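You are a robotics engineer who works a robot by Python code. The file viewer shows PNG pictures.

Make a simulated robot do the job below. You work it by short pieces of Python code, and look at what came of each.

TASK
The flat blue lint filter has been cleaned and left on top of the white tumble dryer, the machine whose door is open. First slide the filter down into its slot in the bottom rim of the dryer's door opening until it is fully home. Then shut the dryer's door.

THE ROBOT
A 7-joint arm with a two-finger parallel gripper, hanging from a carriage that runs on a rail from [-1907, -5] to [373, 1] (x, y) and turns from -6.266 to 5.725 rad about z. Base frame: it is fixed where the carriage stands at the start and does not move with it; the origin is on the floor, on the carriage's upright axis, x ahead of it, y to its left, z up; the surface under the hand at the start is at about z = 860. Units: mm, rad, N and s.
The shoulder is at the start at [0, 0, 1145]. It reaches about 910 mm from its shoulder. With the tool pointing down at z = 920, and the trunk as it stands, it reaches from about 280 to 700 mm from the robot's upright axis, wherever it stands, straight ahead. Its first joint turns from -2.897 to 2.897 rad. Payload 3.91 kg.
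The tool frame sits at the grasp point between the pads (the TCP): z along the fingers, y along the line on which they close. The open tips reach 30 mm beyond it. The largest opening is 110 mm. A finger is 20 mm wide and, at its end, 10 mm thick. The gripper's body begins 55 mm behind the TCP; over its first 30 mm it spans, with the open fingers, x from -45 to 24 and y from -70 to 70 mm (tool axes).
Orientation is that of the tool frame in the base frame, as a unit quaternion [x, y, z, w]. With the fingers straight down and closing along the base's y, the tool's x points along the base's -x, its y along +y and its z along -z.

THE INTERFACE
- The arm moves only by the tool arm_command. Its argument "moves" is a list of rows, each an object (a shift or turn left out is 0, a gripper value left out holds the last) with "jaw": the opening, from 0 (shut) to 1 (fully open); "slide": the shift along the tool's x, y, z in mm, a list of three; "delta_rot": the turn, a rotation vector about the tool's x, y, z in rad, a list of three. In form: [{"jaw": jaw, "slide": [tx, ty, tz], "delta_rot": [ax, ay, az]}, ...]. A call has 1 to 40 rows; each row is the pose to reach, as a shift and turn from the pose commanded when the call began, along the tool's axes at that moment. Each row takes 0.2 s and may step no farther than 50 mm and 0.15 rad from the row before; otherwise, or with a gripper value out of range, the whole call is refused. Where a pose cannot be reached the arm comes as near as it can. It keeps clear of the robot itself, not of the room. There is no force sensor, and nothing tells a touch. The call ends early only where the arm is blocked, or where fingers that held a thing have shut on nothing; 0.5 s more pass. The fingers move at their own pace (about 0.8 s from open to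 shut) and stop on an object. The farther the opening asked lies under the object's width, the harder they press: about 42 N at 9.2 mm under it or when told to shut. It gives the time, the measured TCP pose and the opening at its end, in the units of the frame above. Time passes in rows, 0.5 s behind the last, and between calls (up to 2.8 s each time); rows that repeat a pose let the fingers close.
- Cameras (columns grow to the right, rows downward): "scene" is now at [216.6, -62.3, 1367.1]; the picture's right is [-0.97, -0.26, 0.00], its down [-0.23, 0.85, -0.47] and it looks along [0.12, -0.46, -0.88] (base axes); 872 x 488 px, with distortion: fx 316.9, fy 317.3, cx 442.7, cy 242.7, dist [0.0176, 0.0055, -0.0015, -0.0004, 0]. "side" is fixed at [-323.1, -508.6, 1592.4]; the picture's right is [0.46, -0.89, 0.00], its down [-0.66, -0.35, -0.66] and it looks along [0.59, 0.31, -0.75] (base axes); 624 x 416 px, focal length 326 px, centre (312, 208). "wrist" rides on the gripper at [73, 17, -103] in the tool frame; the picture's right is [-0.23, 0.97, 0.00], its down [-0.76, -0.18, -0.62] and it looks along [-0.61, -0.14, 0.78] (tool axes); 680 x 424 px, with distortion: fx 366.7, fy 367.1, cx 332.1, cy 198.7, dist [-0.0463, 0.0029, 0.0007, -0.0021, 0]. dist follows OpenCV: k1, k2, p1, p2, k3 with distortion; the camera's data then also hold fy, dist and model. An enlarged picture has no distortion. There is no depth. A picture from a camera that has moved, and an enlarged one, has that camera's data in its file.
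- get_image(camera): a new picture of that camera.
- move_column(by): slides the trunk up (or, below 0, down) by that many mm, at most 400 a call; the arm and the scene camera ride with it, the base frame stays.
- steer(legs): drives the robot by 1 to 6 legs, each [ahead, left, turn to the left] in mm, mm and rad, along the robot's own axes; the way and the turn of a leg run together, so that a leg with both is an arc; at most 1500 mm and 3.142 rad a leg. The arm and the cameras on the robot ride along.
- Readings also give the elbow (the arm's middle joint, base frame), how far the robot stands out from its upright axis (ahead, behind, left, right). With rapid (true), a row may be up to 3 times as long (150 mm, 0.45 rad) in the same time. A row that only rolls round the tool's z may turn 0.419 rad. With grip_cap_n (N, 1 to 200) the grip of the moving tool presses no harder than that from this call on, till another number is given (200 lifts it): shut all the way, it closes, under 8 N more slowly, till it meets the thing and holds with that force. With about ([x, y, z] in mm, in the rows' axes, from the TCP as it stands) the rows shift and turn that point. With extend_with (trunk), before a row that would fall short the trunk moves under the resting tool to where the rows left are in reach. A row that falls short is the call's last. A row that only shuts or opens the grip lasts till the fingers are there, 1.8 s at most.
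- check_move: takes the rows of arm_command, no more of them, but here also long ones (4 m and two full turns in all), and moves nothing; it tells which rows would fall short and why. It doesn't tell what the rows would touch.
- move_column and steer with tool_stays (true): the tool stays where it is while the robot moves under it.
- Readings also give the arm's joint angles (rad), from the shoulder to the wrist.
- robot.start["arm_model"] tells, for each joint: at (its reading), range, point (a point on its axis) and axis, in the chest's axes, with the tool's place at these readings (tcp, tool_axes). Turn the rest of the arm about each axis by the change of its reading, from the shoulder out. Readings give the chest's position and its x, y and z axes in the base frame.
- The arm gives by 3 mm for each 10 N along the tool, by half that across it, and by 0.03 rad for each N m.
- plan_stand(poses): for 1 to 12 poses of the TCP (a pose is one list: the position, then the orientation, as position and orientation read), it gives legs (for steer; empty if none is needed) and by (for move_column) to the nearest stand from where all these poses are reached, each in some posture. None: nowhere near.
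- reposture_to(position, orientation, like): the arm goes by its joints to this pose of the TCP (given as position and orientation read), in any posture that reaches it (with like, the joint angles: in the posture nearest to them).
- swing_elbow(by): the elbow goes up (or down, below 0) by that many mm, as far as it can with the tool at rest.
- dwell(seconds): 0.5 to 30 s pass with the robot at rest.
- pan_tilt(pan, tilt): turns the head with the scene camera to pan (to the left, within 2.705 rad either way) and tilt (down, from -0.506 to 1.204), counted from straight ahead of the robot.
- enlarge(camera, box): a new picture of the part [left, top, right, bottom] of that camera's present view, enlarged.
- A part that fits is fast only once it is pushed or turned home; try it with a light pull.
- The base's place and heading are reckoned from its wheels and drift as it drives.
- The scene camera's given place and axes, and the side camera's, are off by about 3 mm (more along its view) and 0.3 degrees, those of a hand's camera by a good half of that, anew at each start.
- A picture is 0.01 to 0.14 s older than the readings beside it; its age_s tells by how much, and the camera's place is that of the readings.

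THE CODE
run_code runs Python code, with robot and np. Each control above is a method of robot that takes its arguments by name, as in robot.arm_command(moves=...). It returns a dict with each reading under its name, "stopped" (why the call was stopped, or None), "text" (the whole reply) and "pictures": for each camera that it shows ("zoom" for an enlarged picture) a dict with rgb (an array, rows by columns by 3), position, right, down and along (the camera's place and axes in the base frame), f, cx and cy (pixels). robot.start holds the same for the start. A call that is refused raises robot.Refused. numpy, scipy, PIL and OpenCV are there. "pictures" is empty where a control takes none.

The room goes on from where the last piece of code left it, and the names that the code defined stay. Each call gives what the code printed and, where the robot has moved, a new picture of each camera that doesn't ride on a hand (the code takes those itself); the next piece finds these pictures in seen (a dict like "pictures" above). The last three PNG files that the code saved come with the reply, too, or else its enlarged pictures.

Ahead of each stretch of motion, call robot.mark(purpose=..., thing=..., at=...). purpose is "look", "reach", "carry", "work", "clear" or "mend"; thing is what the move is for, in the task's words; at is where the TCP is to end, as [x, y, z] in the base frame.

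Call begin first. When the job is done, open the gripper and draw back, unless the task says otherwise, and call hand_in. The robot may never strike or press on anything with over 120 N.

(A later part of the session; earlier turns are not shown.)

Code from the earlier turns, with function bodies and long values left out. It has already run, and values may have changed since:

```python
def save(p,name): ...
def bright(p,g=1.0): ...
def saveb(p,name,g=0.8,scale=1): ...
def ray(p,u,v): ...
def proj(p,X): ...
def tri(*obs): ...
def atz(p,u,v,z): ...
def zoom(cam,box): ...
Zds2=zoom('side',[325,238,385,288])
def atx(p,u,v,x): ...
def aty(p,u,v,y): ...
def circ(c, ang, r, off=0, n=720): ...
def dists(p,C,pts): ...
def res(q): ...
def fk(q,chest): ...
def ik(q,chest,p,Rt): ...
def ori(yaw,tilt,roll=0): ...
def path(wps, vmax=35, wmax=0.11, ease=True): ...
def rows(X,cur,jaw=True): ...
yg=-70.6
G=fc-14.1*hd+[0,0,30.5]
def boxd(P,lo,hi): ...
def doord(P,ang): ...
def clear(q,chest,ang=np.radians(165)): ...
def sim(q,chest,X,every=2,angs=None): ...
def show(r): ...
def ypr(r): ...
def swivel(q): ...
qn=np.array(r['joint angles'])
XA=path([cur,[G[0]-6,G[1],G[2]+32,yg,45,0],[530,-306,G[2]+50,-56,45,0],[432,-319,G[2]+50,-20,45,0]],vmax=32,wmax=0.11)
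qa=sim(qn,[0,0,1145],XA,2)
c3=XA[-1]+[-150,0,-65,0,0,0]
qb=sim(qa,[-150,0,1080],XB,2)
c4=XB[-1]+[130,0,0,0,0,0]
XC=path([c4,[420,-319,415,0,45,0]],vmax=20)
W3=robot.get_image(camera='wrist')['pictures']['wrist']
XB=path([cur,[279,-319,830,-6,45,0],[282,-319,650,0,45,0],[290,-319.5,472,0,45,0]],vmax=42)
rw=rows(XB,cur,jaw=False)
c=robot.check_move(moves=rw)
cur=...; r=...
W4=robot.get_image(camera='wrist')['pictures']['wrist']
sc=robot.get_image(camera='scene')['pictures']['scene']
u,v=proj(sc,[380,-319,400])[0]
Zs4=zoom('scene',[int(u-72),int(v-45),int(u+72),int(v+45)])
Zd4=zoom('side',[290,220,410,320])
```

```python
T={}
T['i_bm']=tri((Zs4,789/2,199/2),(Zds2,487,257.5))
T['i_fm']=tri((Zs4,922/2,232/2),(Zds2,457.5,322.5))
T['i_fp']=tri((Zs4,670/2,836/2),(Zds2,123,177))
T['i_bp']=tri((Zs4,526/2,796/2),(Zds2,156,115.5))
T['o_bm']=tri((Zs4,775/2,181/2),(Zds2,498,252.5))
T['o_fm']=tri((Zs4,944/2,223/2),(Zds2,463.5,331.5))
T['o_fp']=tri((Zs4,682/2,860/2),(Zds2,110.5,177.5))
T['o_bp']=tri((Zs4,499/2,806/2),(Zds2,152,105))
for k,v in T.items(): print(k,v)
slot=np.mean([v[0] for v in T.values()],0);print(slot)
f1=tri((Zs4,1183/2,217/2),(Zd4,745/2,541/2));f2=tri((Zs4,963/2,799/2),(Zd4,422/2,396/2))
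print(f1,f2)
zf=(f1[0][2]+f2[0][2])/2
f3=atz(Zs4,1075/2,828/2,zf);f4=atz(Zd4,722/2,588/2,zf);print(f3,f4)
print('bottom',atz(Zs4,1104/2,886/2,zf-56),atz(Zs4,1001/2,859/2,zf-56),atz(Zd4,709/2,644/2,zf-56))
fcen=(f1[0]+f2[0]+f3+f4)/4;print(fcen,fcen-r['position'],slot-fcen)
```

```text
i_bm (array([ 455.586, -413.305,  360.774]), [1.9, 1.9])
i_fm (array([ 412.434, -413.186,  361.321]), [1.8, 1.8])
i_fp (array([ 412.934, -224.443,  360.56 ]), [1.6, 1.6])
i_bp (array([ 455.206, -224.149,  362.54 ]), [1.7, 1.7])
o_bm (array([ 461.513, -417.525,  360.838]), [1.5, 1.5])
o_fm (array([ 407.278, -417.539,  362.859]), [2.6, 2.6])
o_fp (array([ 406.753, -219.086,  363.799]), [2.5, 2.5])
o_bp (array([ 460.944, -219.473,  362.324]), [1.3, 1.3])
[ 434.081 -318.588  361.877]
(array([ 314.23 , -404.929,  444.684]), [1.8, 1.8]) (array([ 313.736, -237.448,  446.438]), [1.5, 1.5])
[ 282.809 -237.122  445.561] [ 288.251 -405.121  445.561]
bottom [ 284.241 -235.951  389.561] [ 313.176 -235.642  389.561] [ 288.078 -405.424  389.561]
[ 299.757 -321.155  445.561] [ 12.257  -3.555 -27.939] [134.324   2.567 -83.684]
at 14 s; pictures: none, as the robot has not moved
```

```python
robot.mark(purpose='carry',thing='lint filter',at=[420,-317,473])
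r=robot.steer(legs=[[132,0,0]]);show(r);print(ypr(r))
W5=robot.get_image(camera='wrist')['pictures']['wrist'];saveb(W5,'a.png',scale=2)
sc=robot.get_image(camera='scene')['pictures']['scene']
u,v=proj(sc,[425,-319,400])[0]
bs=[int(u-72),int(v-45),int(u+72),int(v+45)];bd=[305,220,409,290]
Zs5=zoom('scene',bs);saveb(Zs5,'b.png',scale=2)
Zd5=zoom('side',bd);saveb(Zd5,'c.png',scale=2)
```

```text
{'stopped': None, 'time': 15.9, 'position': [419.4, -317.7, 474.2], 'orientation': [0.001, 0.924, 0.001, 0.382], 'opening': 59.2, 'joint angles': [0.012, 0.764, 1.888, 1.119, 0.016, -1.136, -1.904], 'elbow': [219.0, -38.8, 814.7], 'chest position': [-19.6, -0.2, 1080.2], 'robot x, y, heading': [-17.1, -1.5, -0.006], 'trunk travel left (down, up)': [-3.0, 577.0]}
(np.float64(-0.06212736311411938), np.float64(44.92227024621297), np.float64(0.1497013573677517))
at 16 s; pictures: scene, side, a.png, b.png, c.png
```

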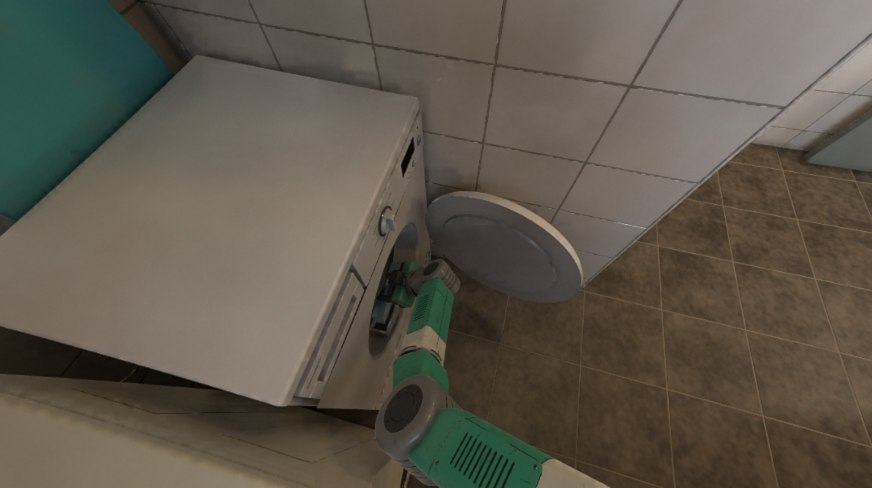

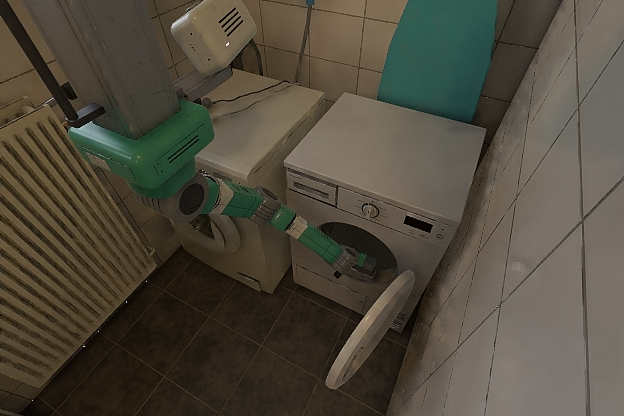

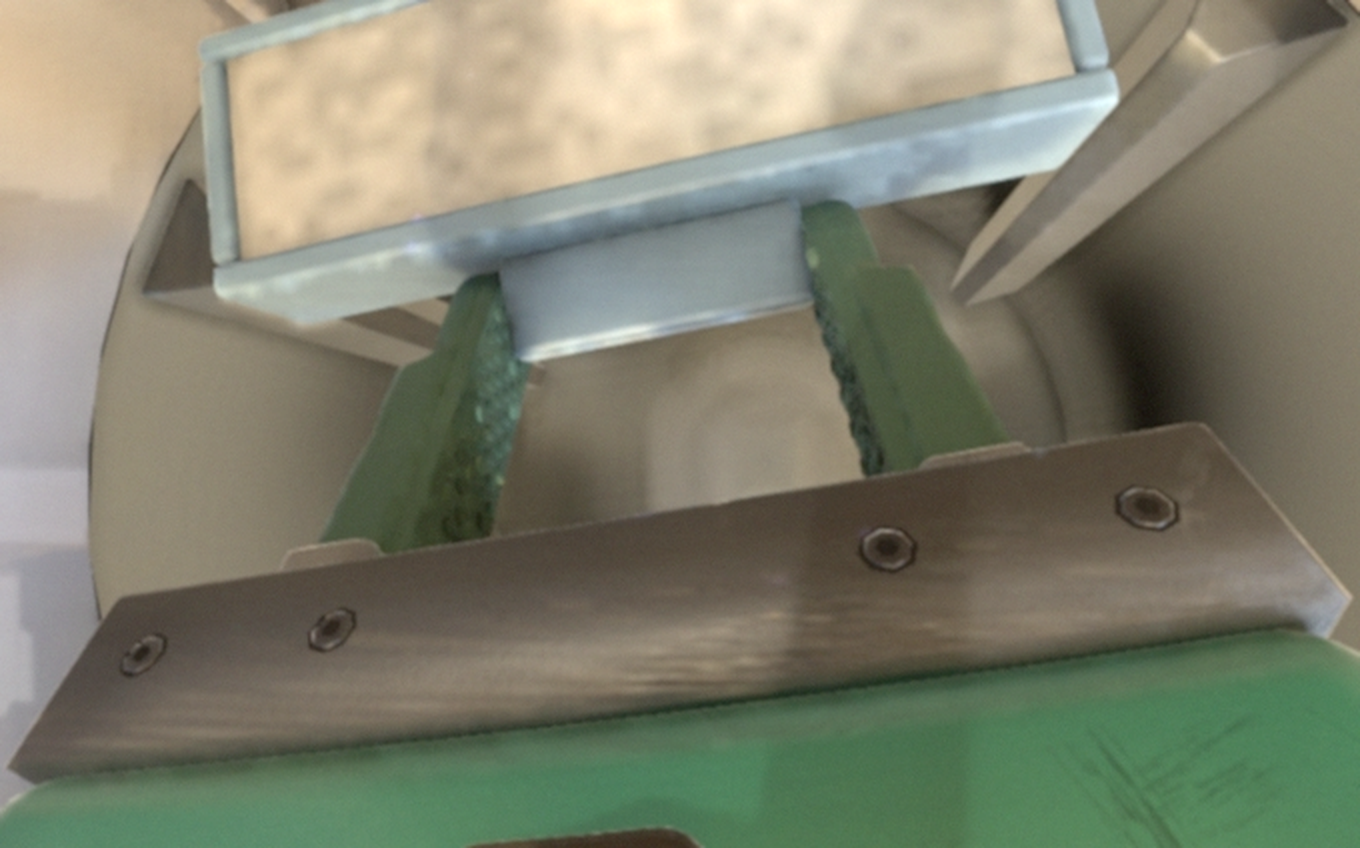

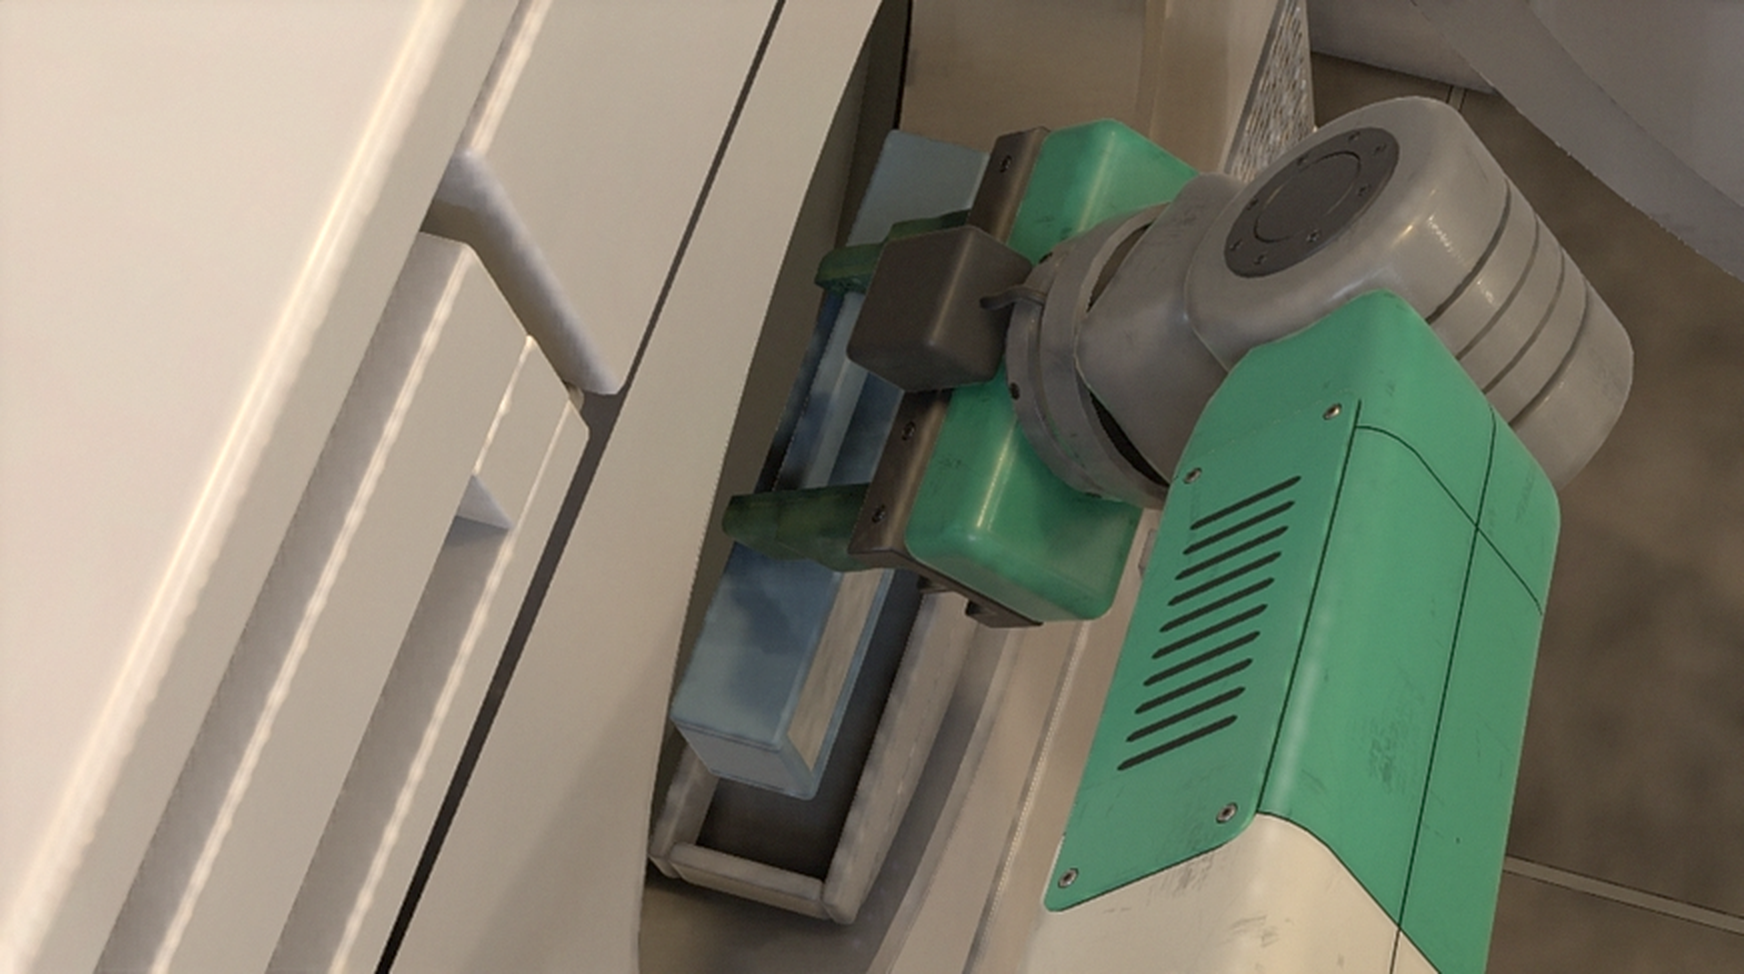

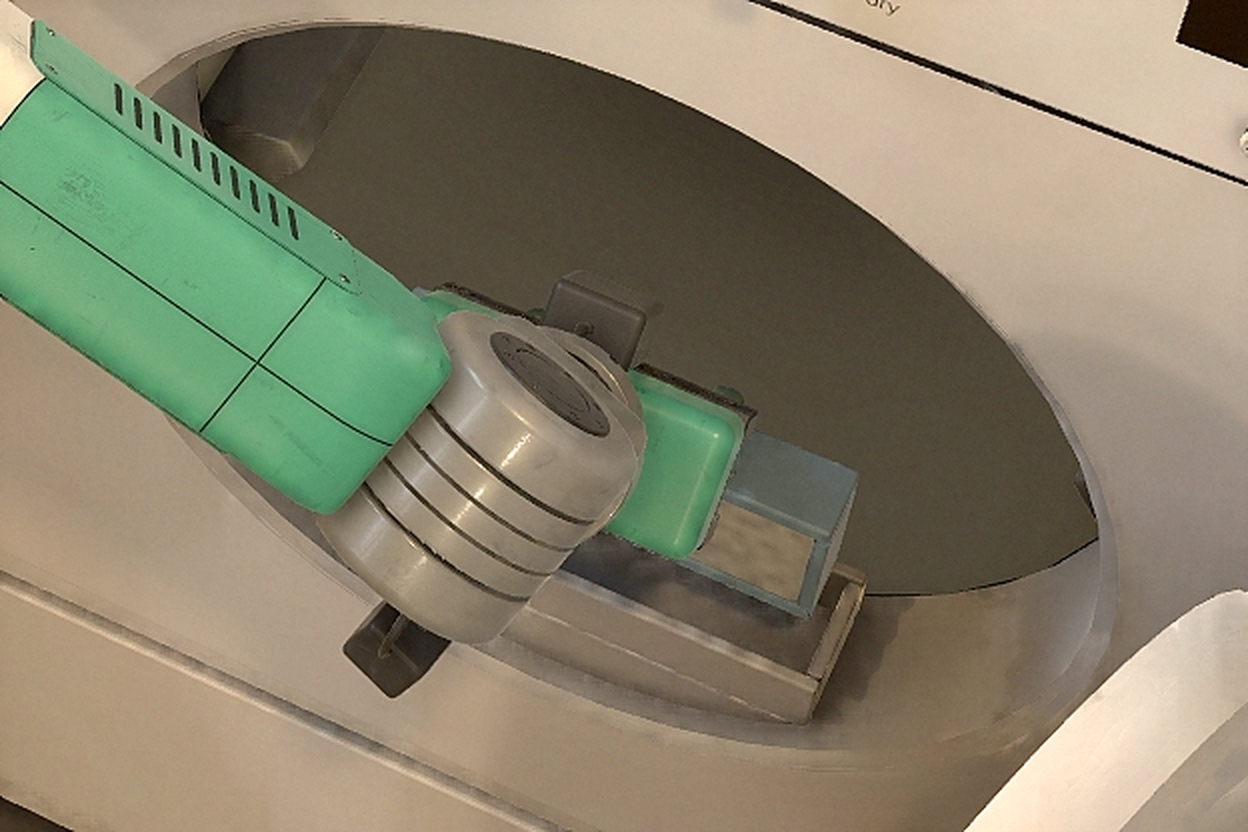

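```python
print('filter corner',tri((Zs5,892/2,129/2),(Zd5,859/2,472/2)))
for z in (389,):
    print('bottom',atz(Zs5,810/2,800/2,z),atz(Zs5,710/2,773/2,z),atz(Zd5,808/2,619/2,z))
print('slot',atz(Zs5,827/2,880/2,362),atz(Zs5,676/2,842/2,362),atz(Zd5,807/2,672/2,362),atz(Zd5,850/2,579/2,362))
print('wrist: slot back corner',atz(W5,262/2,18/2,362),'filter bottom corner',atz(W5,200/2,42/2,388))
```

```text
filter corner (array([ 444.567, -406.97 ,  445.586]), [2.0, 2.0])
bottom [ 416.035 -237.391  389.   ] [ 444.189 -237.373  389.   ] [ 418.616 -408.109  389.   ]
slot [ 410.766 -223.355  362.   ] [ 453.809 -222.521  362.   ] [ 414.763 -413.157  362.   ] [ 457.956 -413.559  362.   ]
wrist: slot back corner [ 447.962 -410.734  362.   ] filter bottom corner [ 419.656 -405.599  388.   ]
at 16 s; pictures: none, as the robot has not moved
```

```python
cur=XB[-1]+[130,0,0,0,0,0]
XC=np.array([cur+[dx,dy,dz,0,0,0] for dx,dy,dz in [(1.2,1.8,-5),(2.4,3.6,-13),(2.6,3.6,-22),(2.6,3.6,-30),(2.6,3.6,-37),(2.6,3.6,-43),(2.6,3.6,-48),(2.6,3.6,-51.5),(2.6,3.6,-54)]])
rw=rows(XC,cur,jaw=False)
c=robot.check_move(moves=rw);print(c['text'])
def look3():
    W=robot.get_image(camera='wrist')['pictures']['wrist'];saveb(W,'a.png',scale=2)
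    A=zoom('scene',bs);saveb(A,'b.png',scale=2)
    B=zoom('side',bd);saveb(B,'c.png',scale=2)
    return W,A,B
if 'every row' in c['text']:
    robot.mark(purpose='carry',thing='lint filter',at=[422,-314,421])
    r=robot.arm_command(moves=rw);show(r);print(ypr(r));cur=XC[-1].copy();print(cur)
W6,Zs6,Zd6=look3()
```

```text
every row is in reach
{'stopped': None, 'time': 18.2, 'position': [423.1, -315.1, 420.2], 'orientation': [0.001, 0.924, 0.001, 0.382], 'opening': 59.2, 'joint angles': [0.183, 0.698, 1.81, 0.815, 0.052, -0.962, -1.977], 'elbow': [191.3, -75.3, 800.8], 'chest position': [-19.7, -0.4, 1080.0], 'robot x, y, heading': [-16.8, -1.5, -0.006], 'trunk travel left (down, up)': [-3.0, 577.0]}
(np.float64(-0.06212736311411938), np.float64(44.92227024621297), np.float64(0.1497013573677517))
[ 422.6 -315.9  418.     0.    45.     0. ]
at 18 s; pictures: scene, side, a.png, b.png, c.png
```

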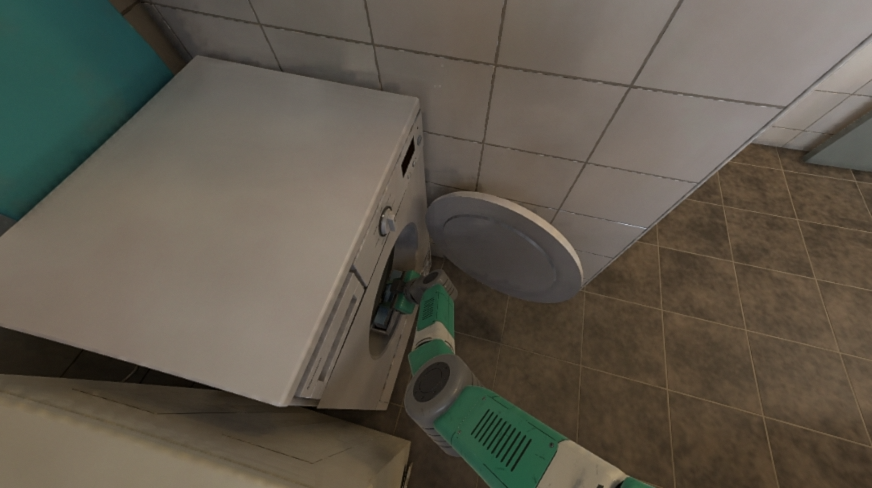

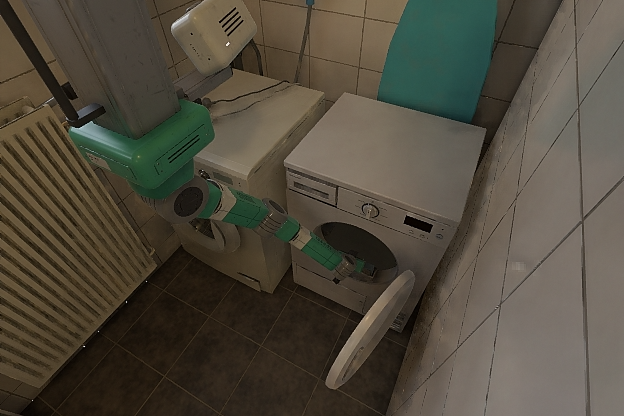

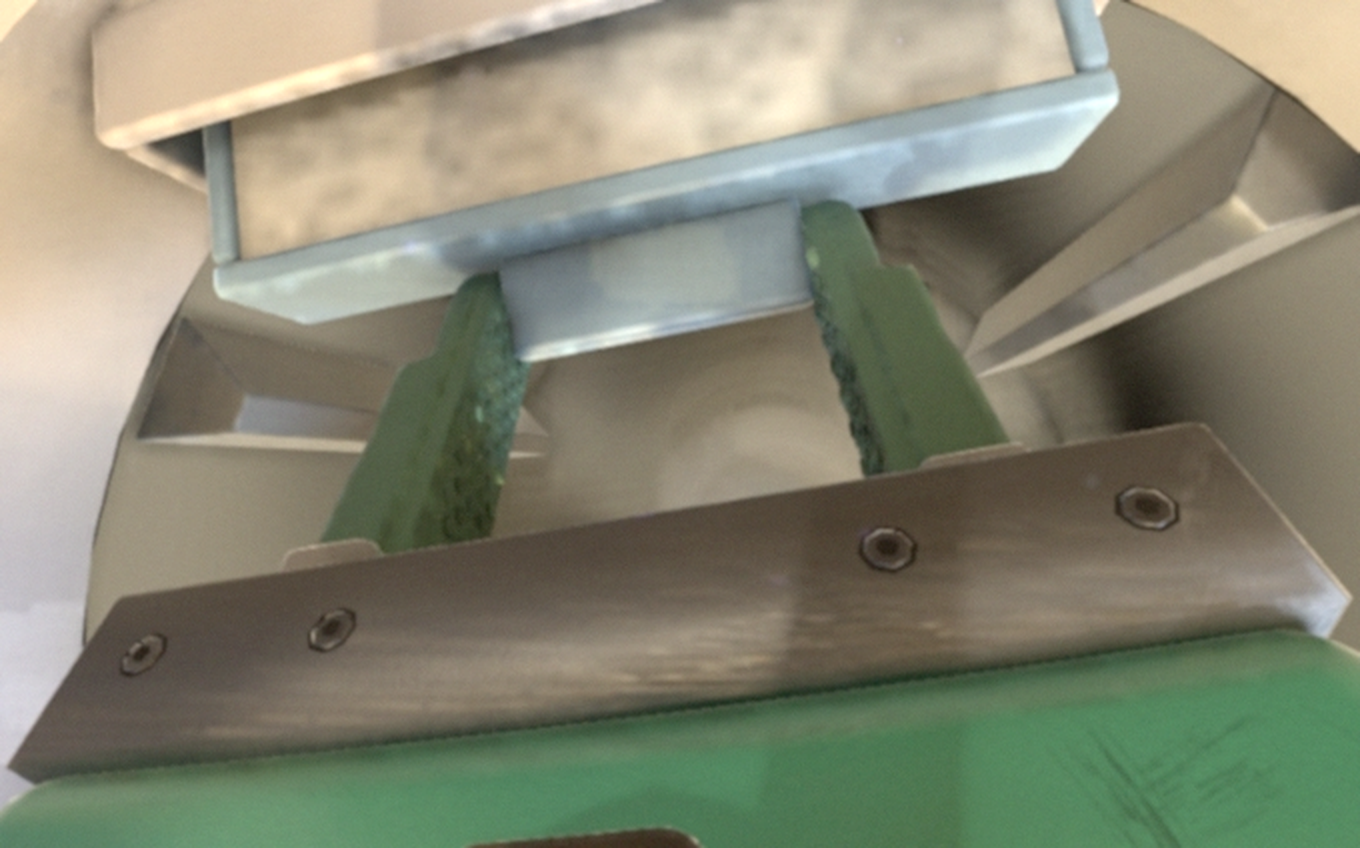

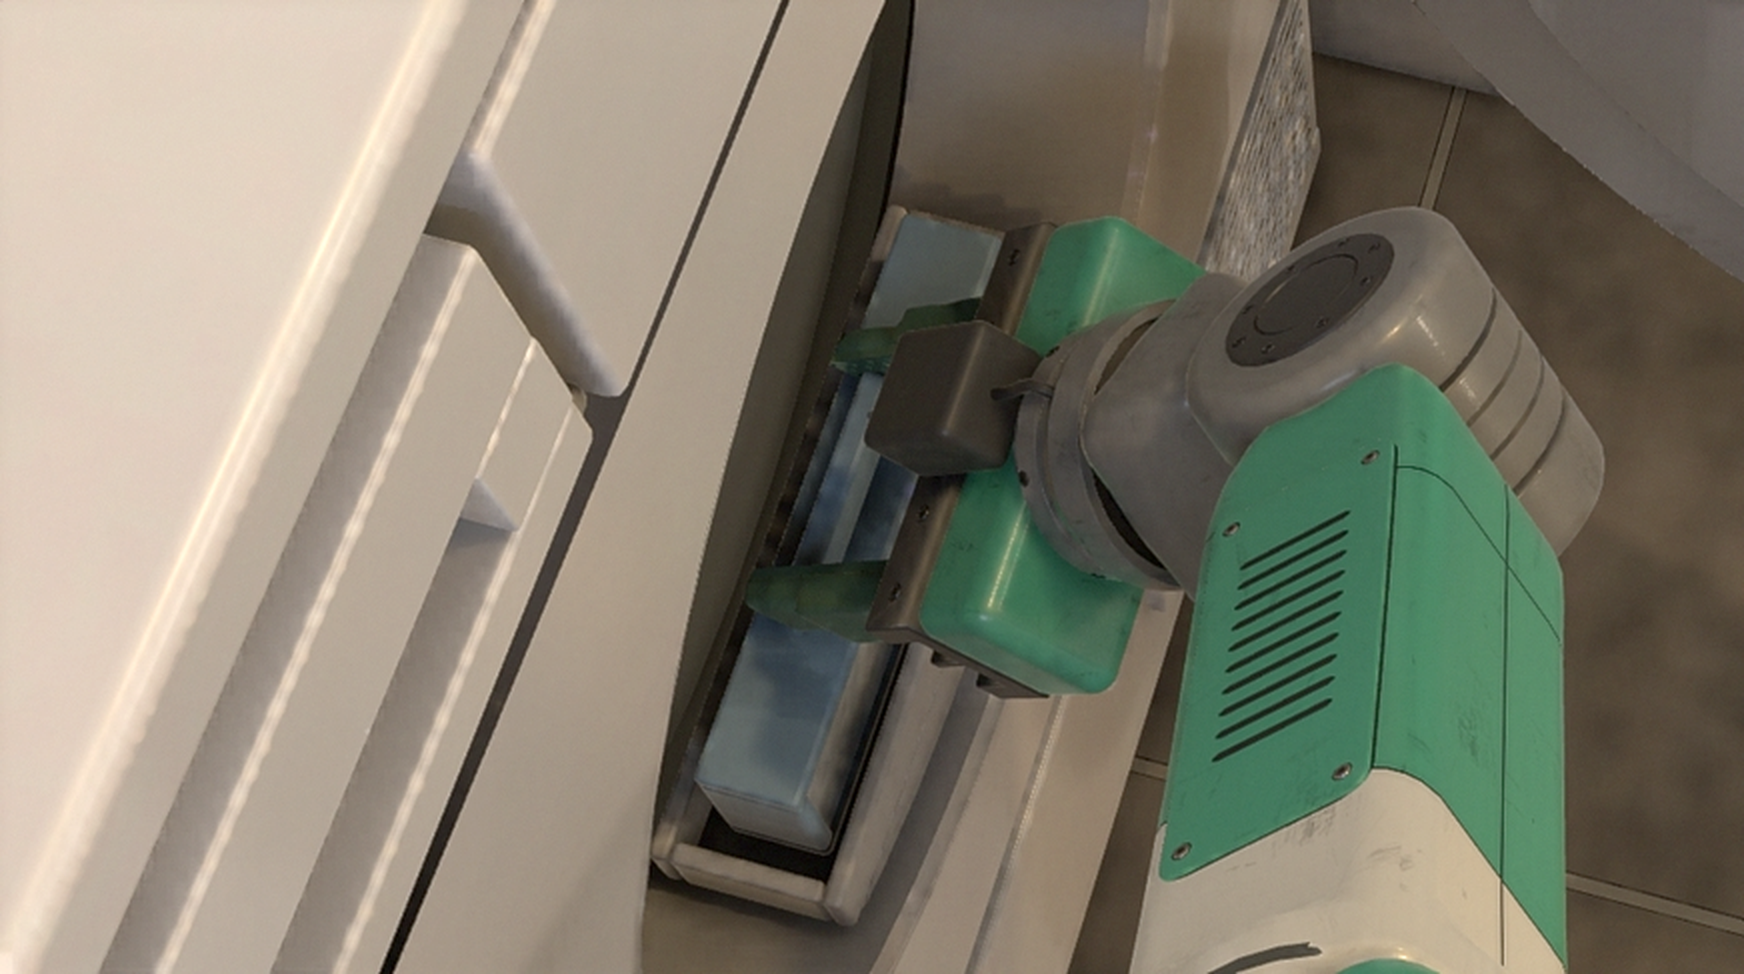

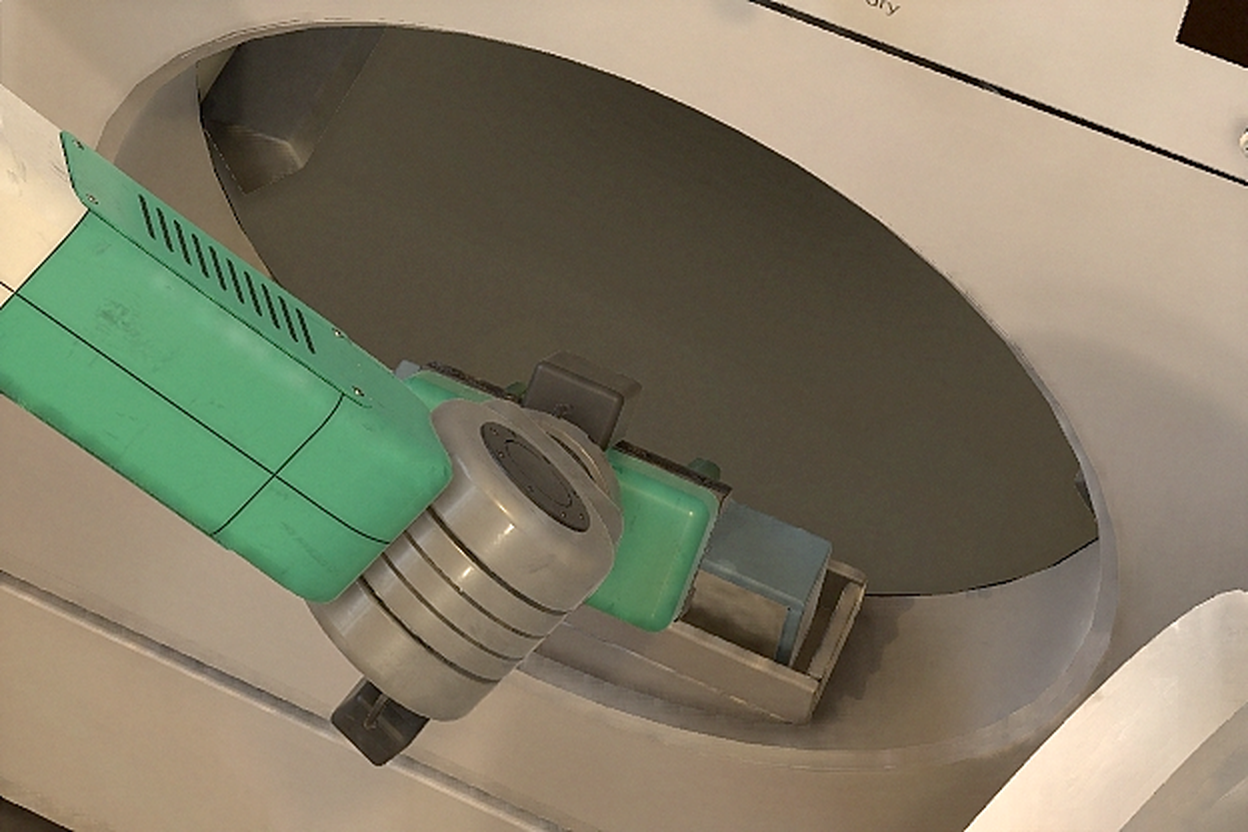

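```python
print('filter corner',tri((Zs6,907/2,213/2),(Zd6,832/2,544/2)))
XC=np.array([cur+[0,0,dz,0,0,0] for dz in (-3,-6,-8)])
robot.mark(purpose='work',thing='lint filter',at=[423,-315,414])
r=robot.arm_command(moves=rows(XC,cur,jaw=False));show(r);print(ypr(r));cur=XC[-1].copy();print(cur)
W7,Zs7,Zd7=look3()
```

```text
filter corner (array([ 447.325, -404.277,  392.683]), [1.8, 1.8])
{'stopped': None, 'time': 19.0, 'position': [422.3, -315.9, 420.1], 'orientation': [0.0, 0.923, -0.001, 0.384], 'opening': 59.2, 'joint angles': [0.195, 0.693, 1.801, 0.798, 0.063, -0.953, -1.99], 'elbow': [191.2, -78.5, 799.9], 'chest position': [-19.2, -0.3, 1080.5], 'robot x, y, heading': [-16.8, -1.5, -0.006], 'trunk travel left (down, up)': [-3.0, 577.0]}
(np.float64(-0.044030272651959884), np.float64(45.17804842840118), np.float64(-0.10583305061937225))
[ 422.6 -315.9  410.     0.    45.     0. ]
at 19 s; pictures: scene, side, a.png, b.png, c.png
```

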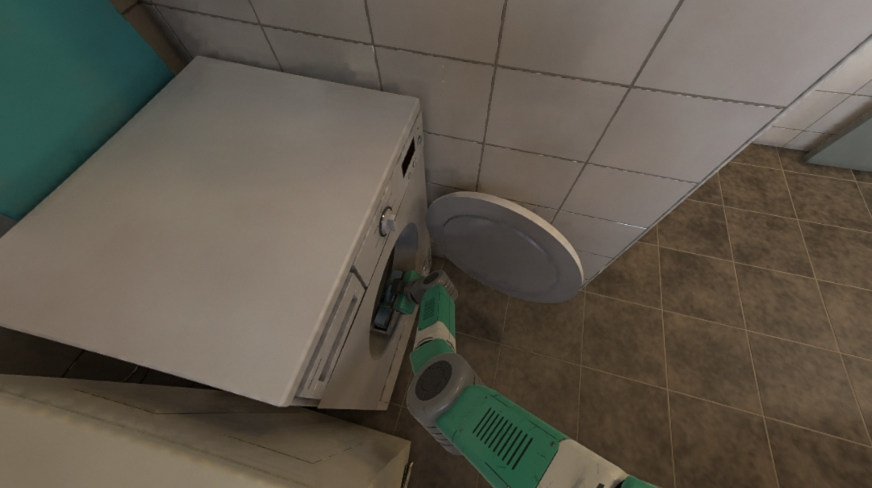

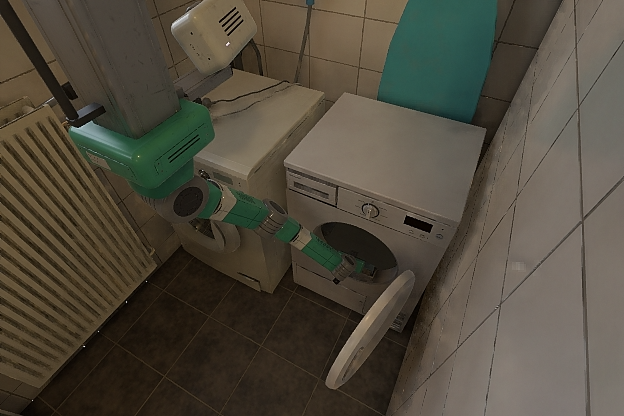

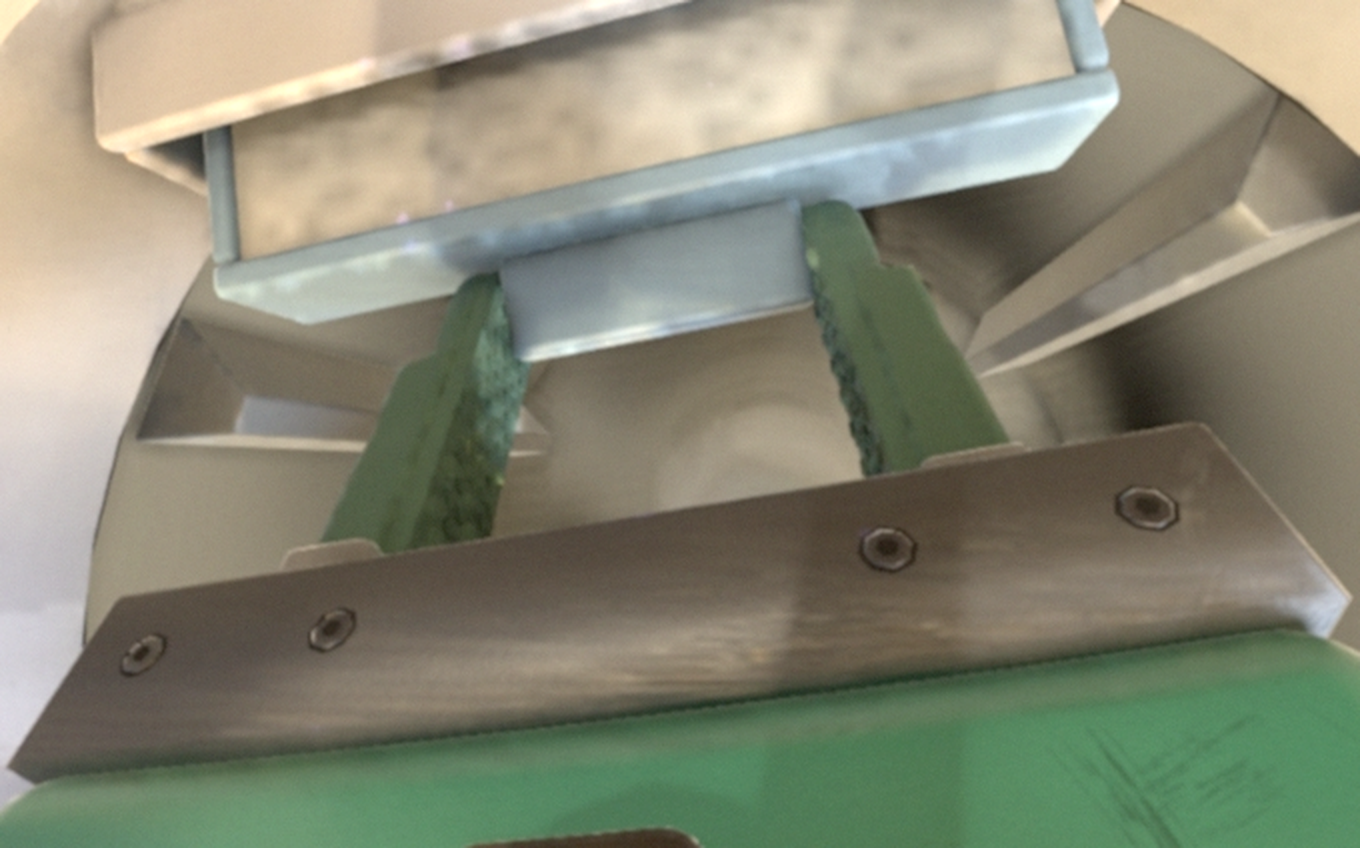

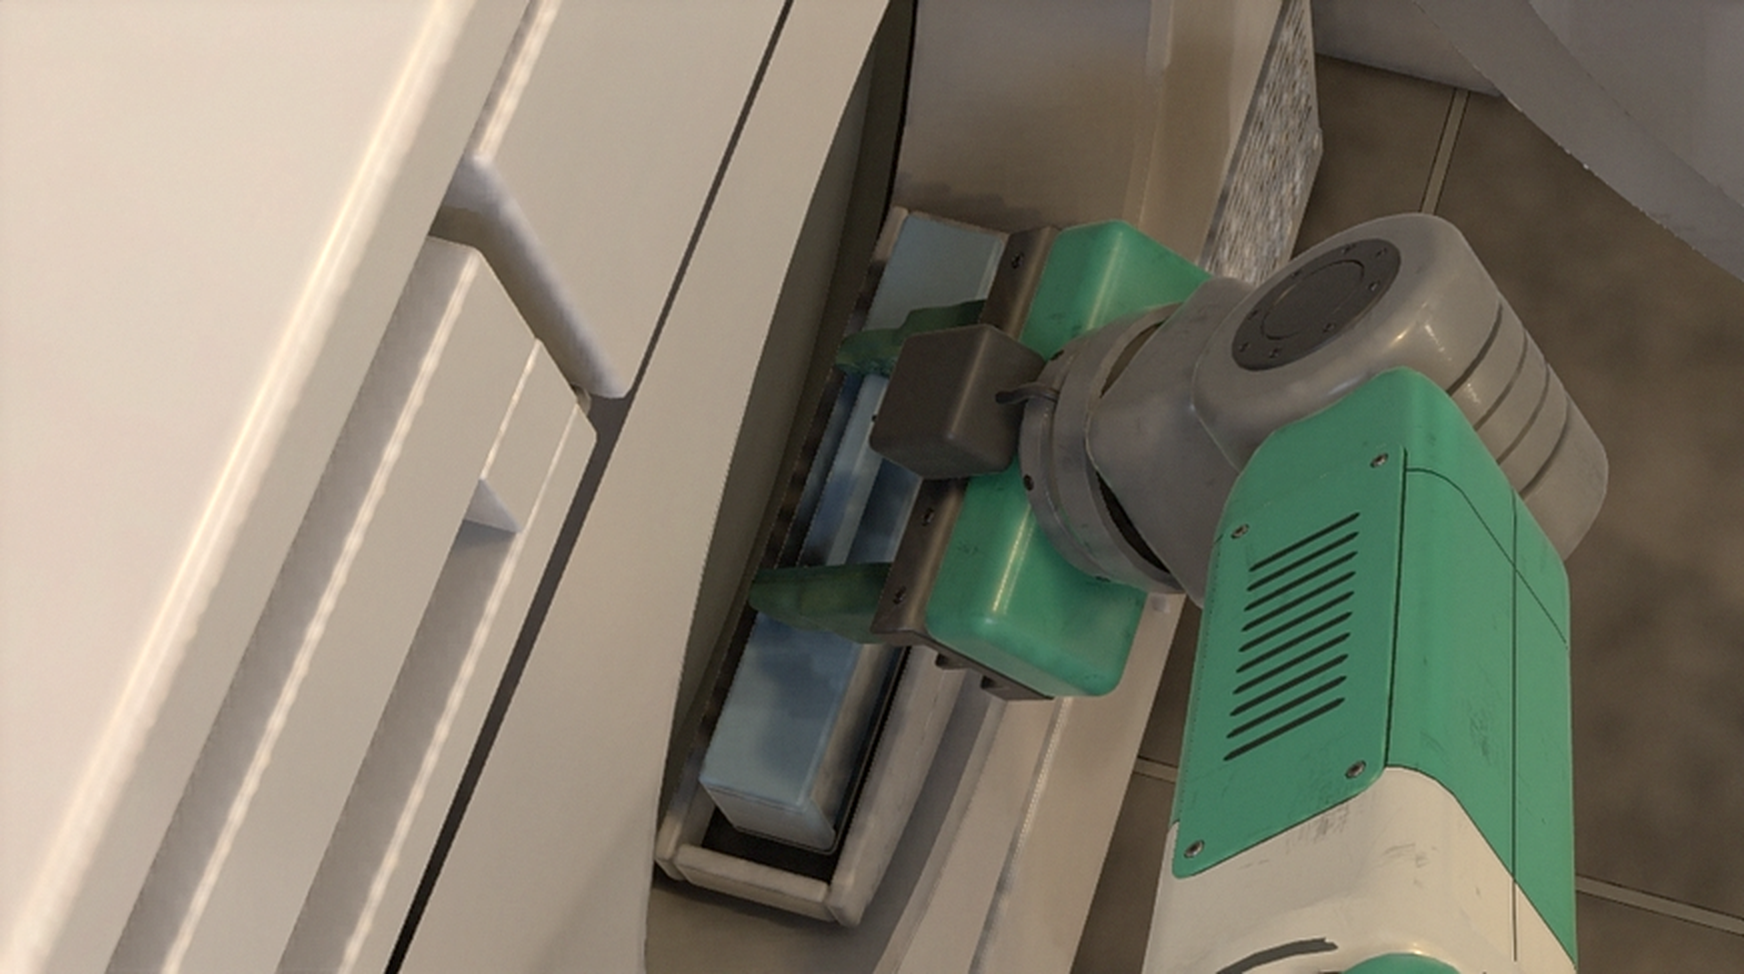

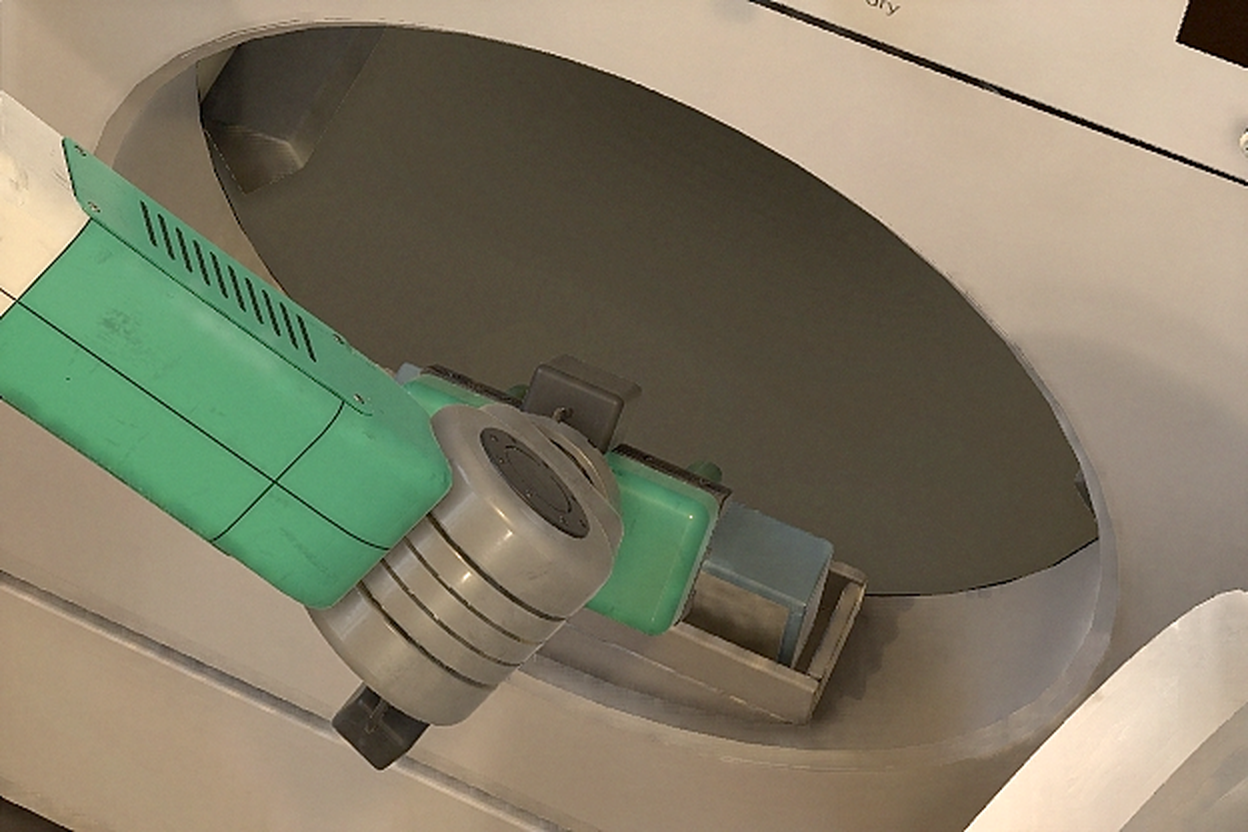

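```python
XC=np.array([cur+[0,0,dz,0,0,0] for dz in (5,9,11.5)])
robot.mark(purpose='work',thing='lint filter',at=[423,-315,423])
r=robot.arm_command(moves=rows(XC,cur,jaw=False));show(r);print(ypr(r));cur=XC[-1].copy();print(cur)
W8,Zs8,Zd8=look3()
```

```text
{'stopped': None, 'time': 19.8, 'position': [422.8, -315.8, 422.9], 'orientation': [0.001, 0.924, 0.001, 0.382], 'opening': 59.2, 'joint angles': [0.169, 0.696, 1.806, 0.833, 0.059, -0.97, -1.967], 'elbow': [192.1, -75.4, 799.2], 'chest position': [-19.5, -0.3, 1079.8], 'robot x, y, heading': [-16.7, -1.5, -0.006], 'trunk travel left (down, up)': [-3.0, 577.0]}
(np.float64(-0.06212736311411938), np.float64(44.92227024621297), np.float64(0.1497013573677517))
[ 422.6 -315.9  421.5    0.    45.     0. ]
at 20 s; pictures: scene, side, a.png, b.png, c.png
```

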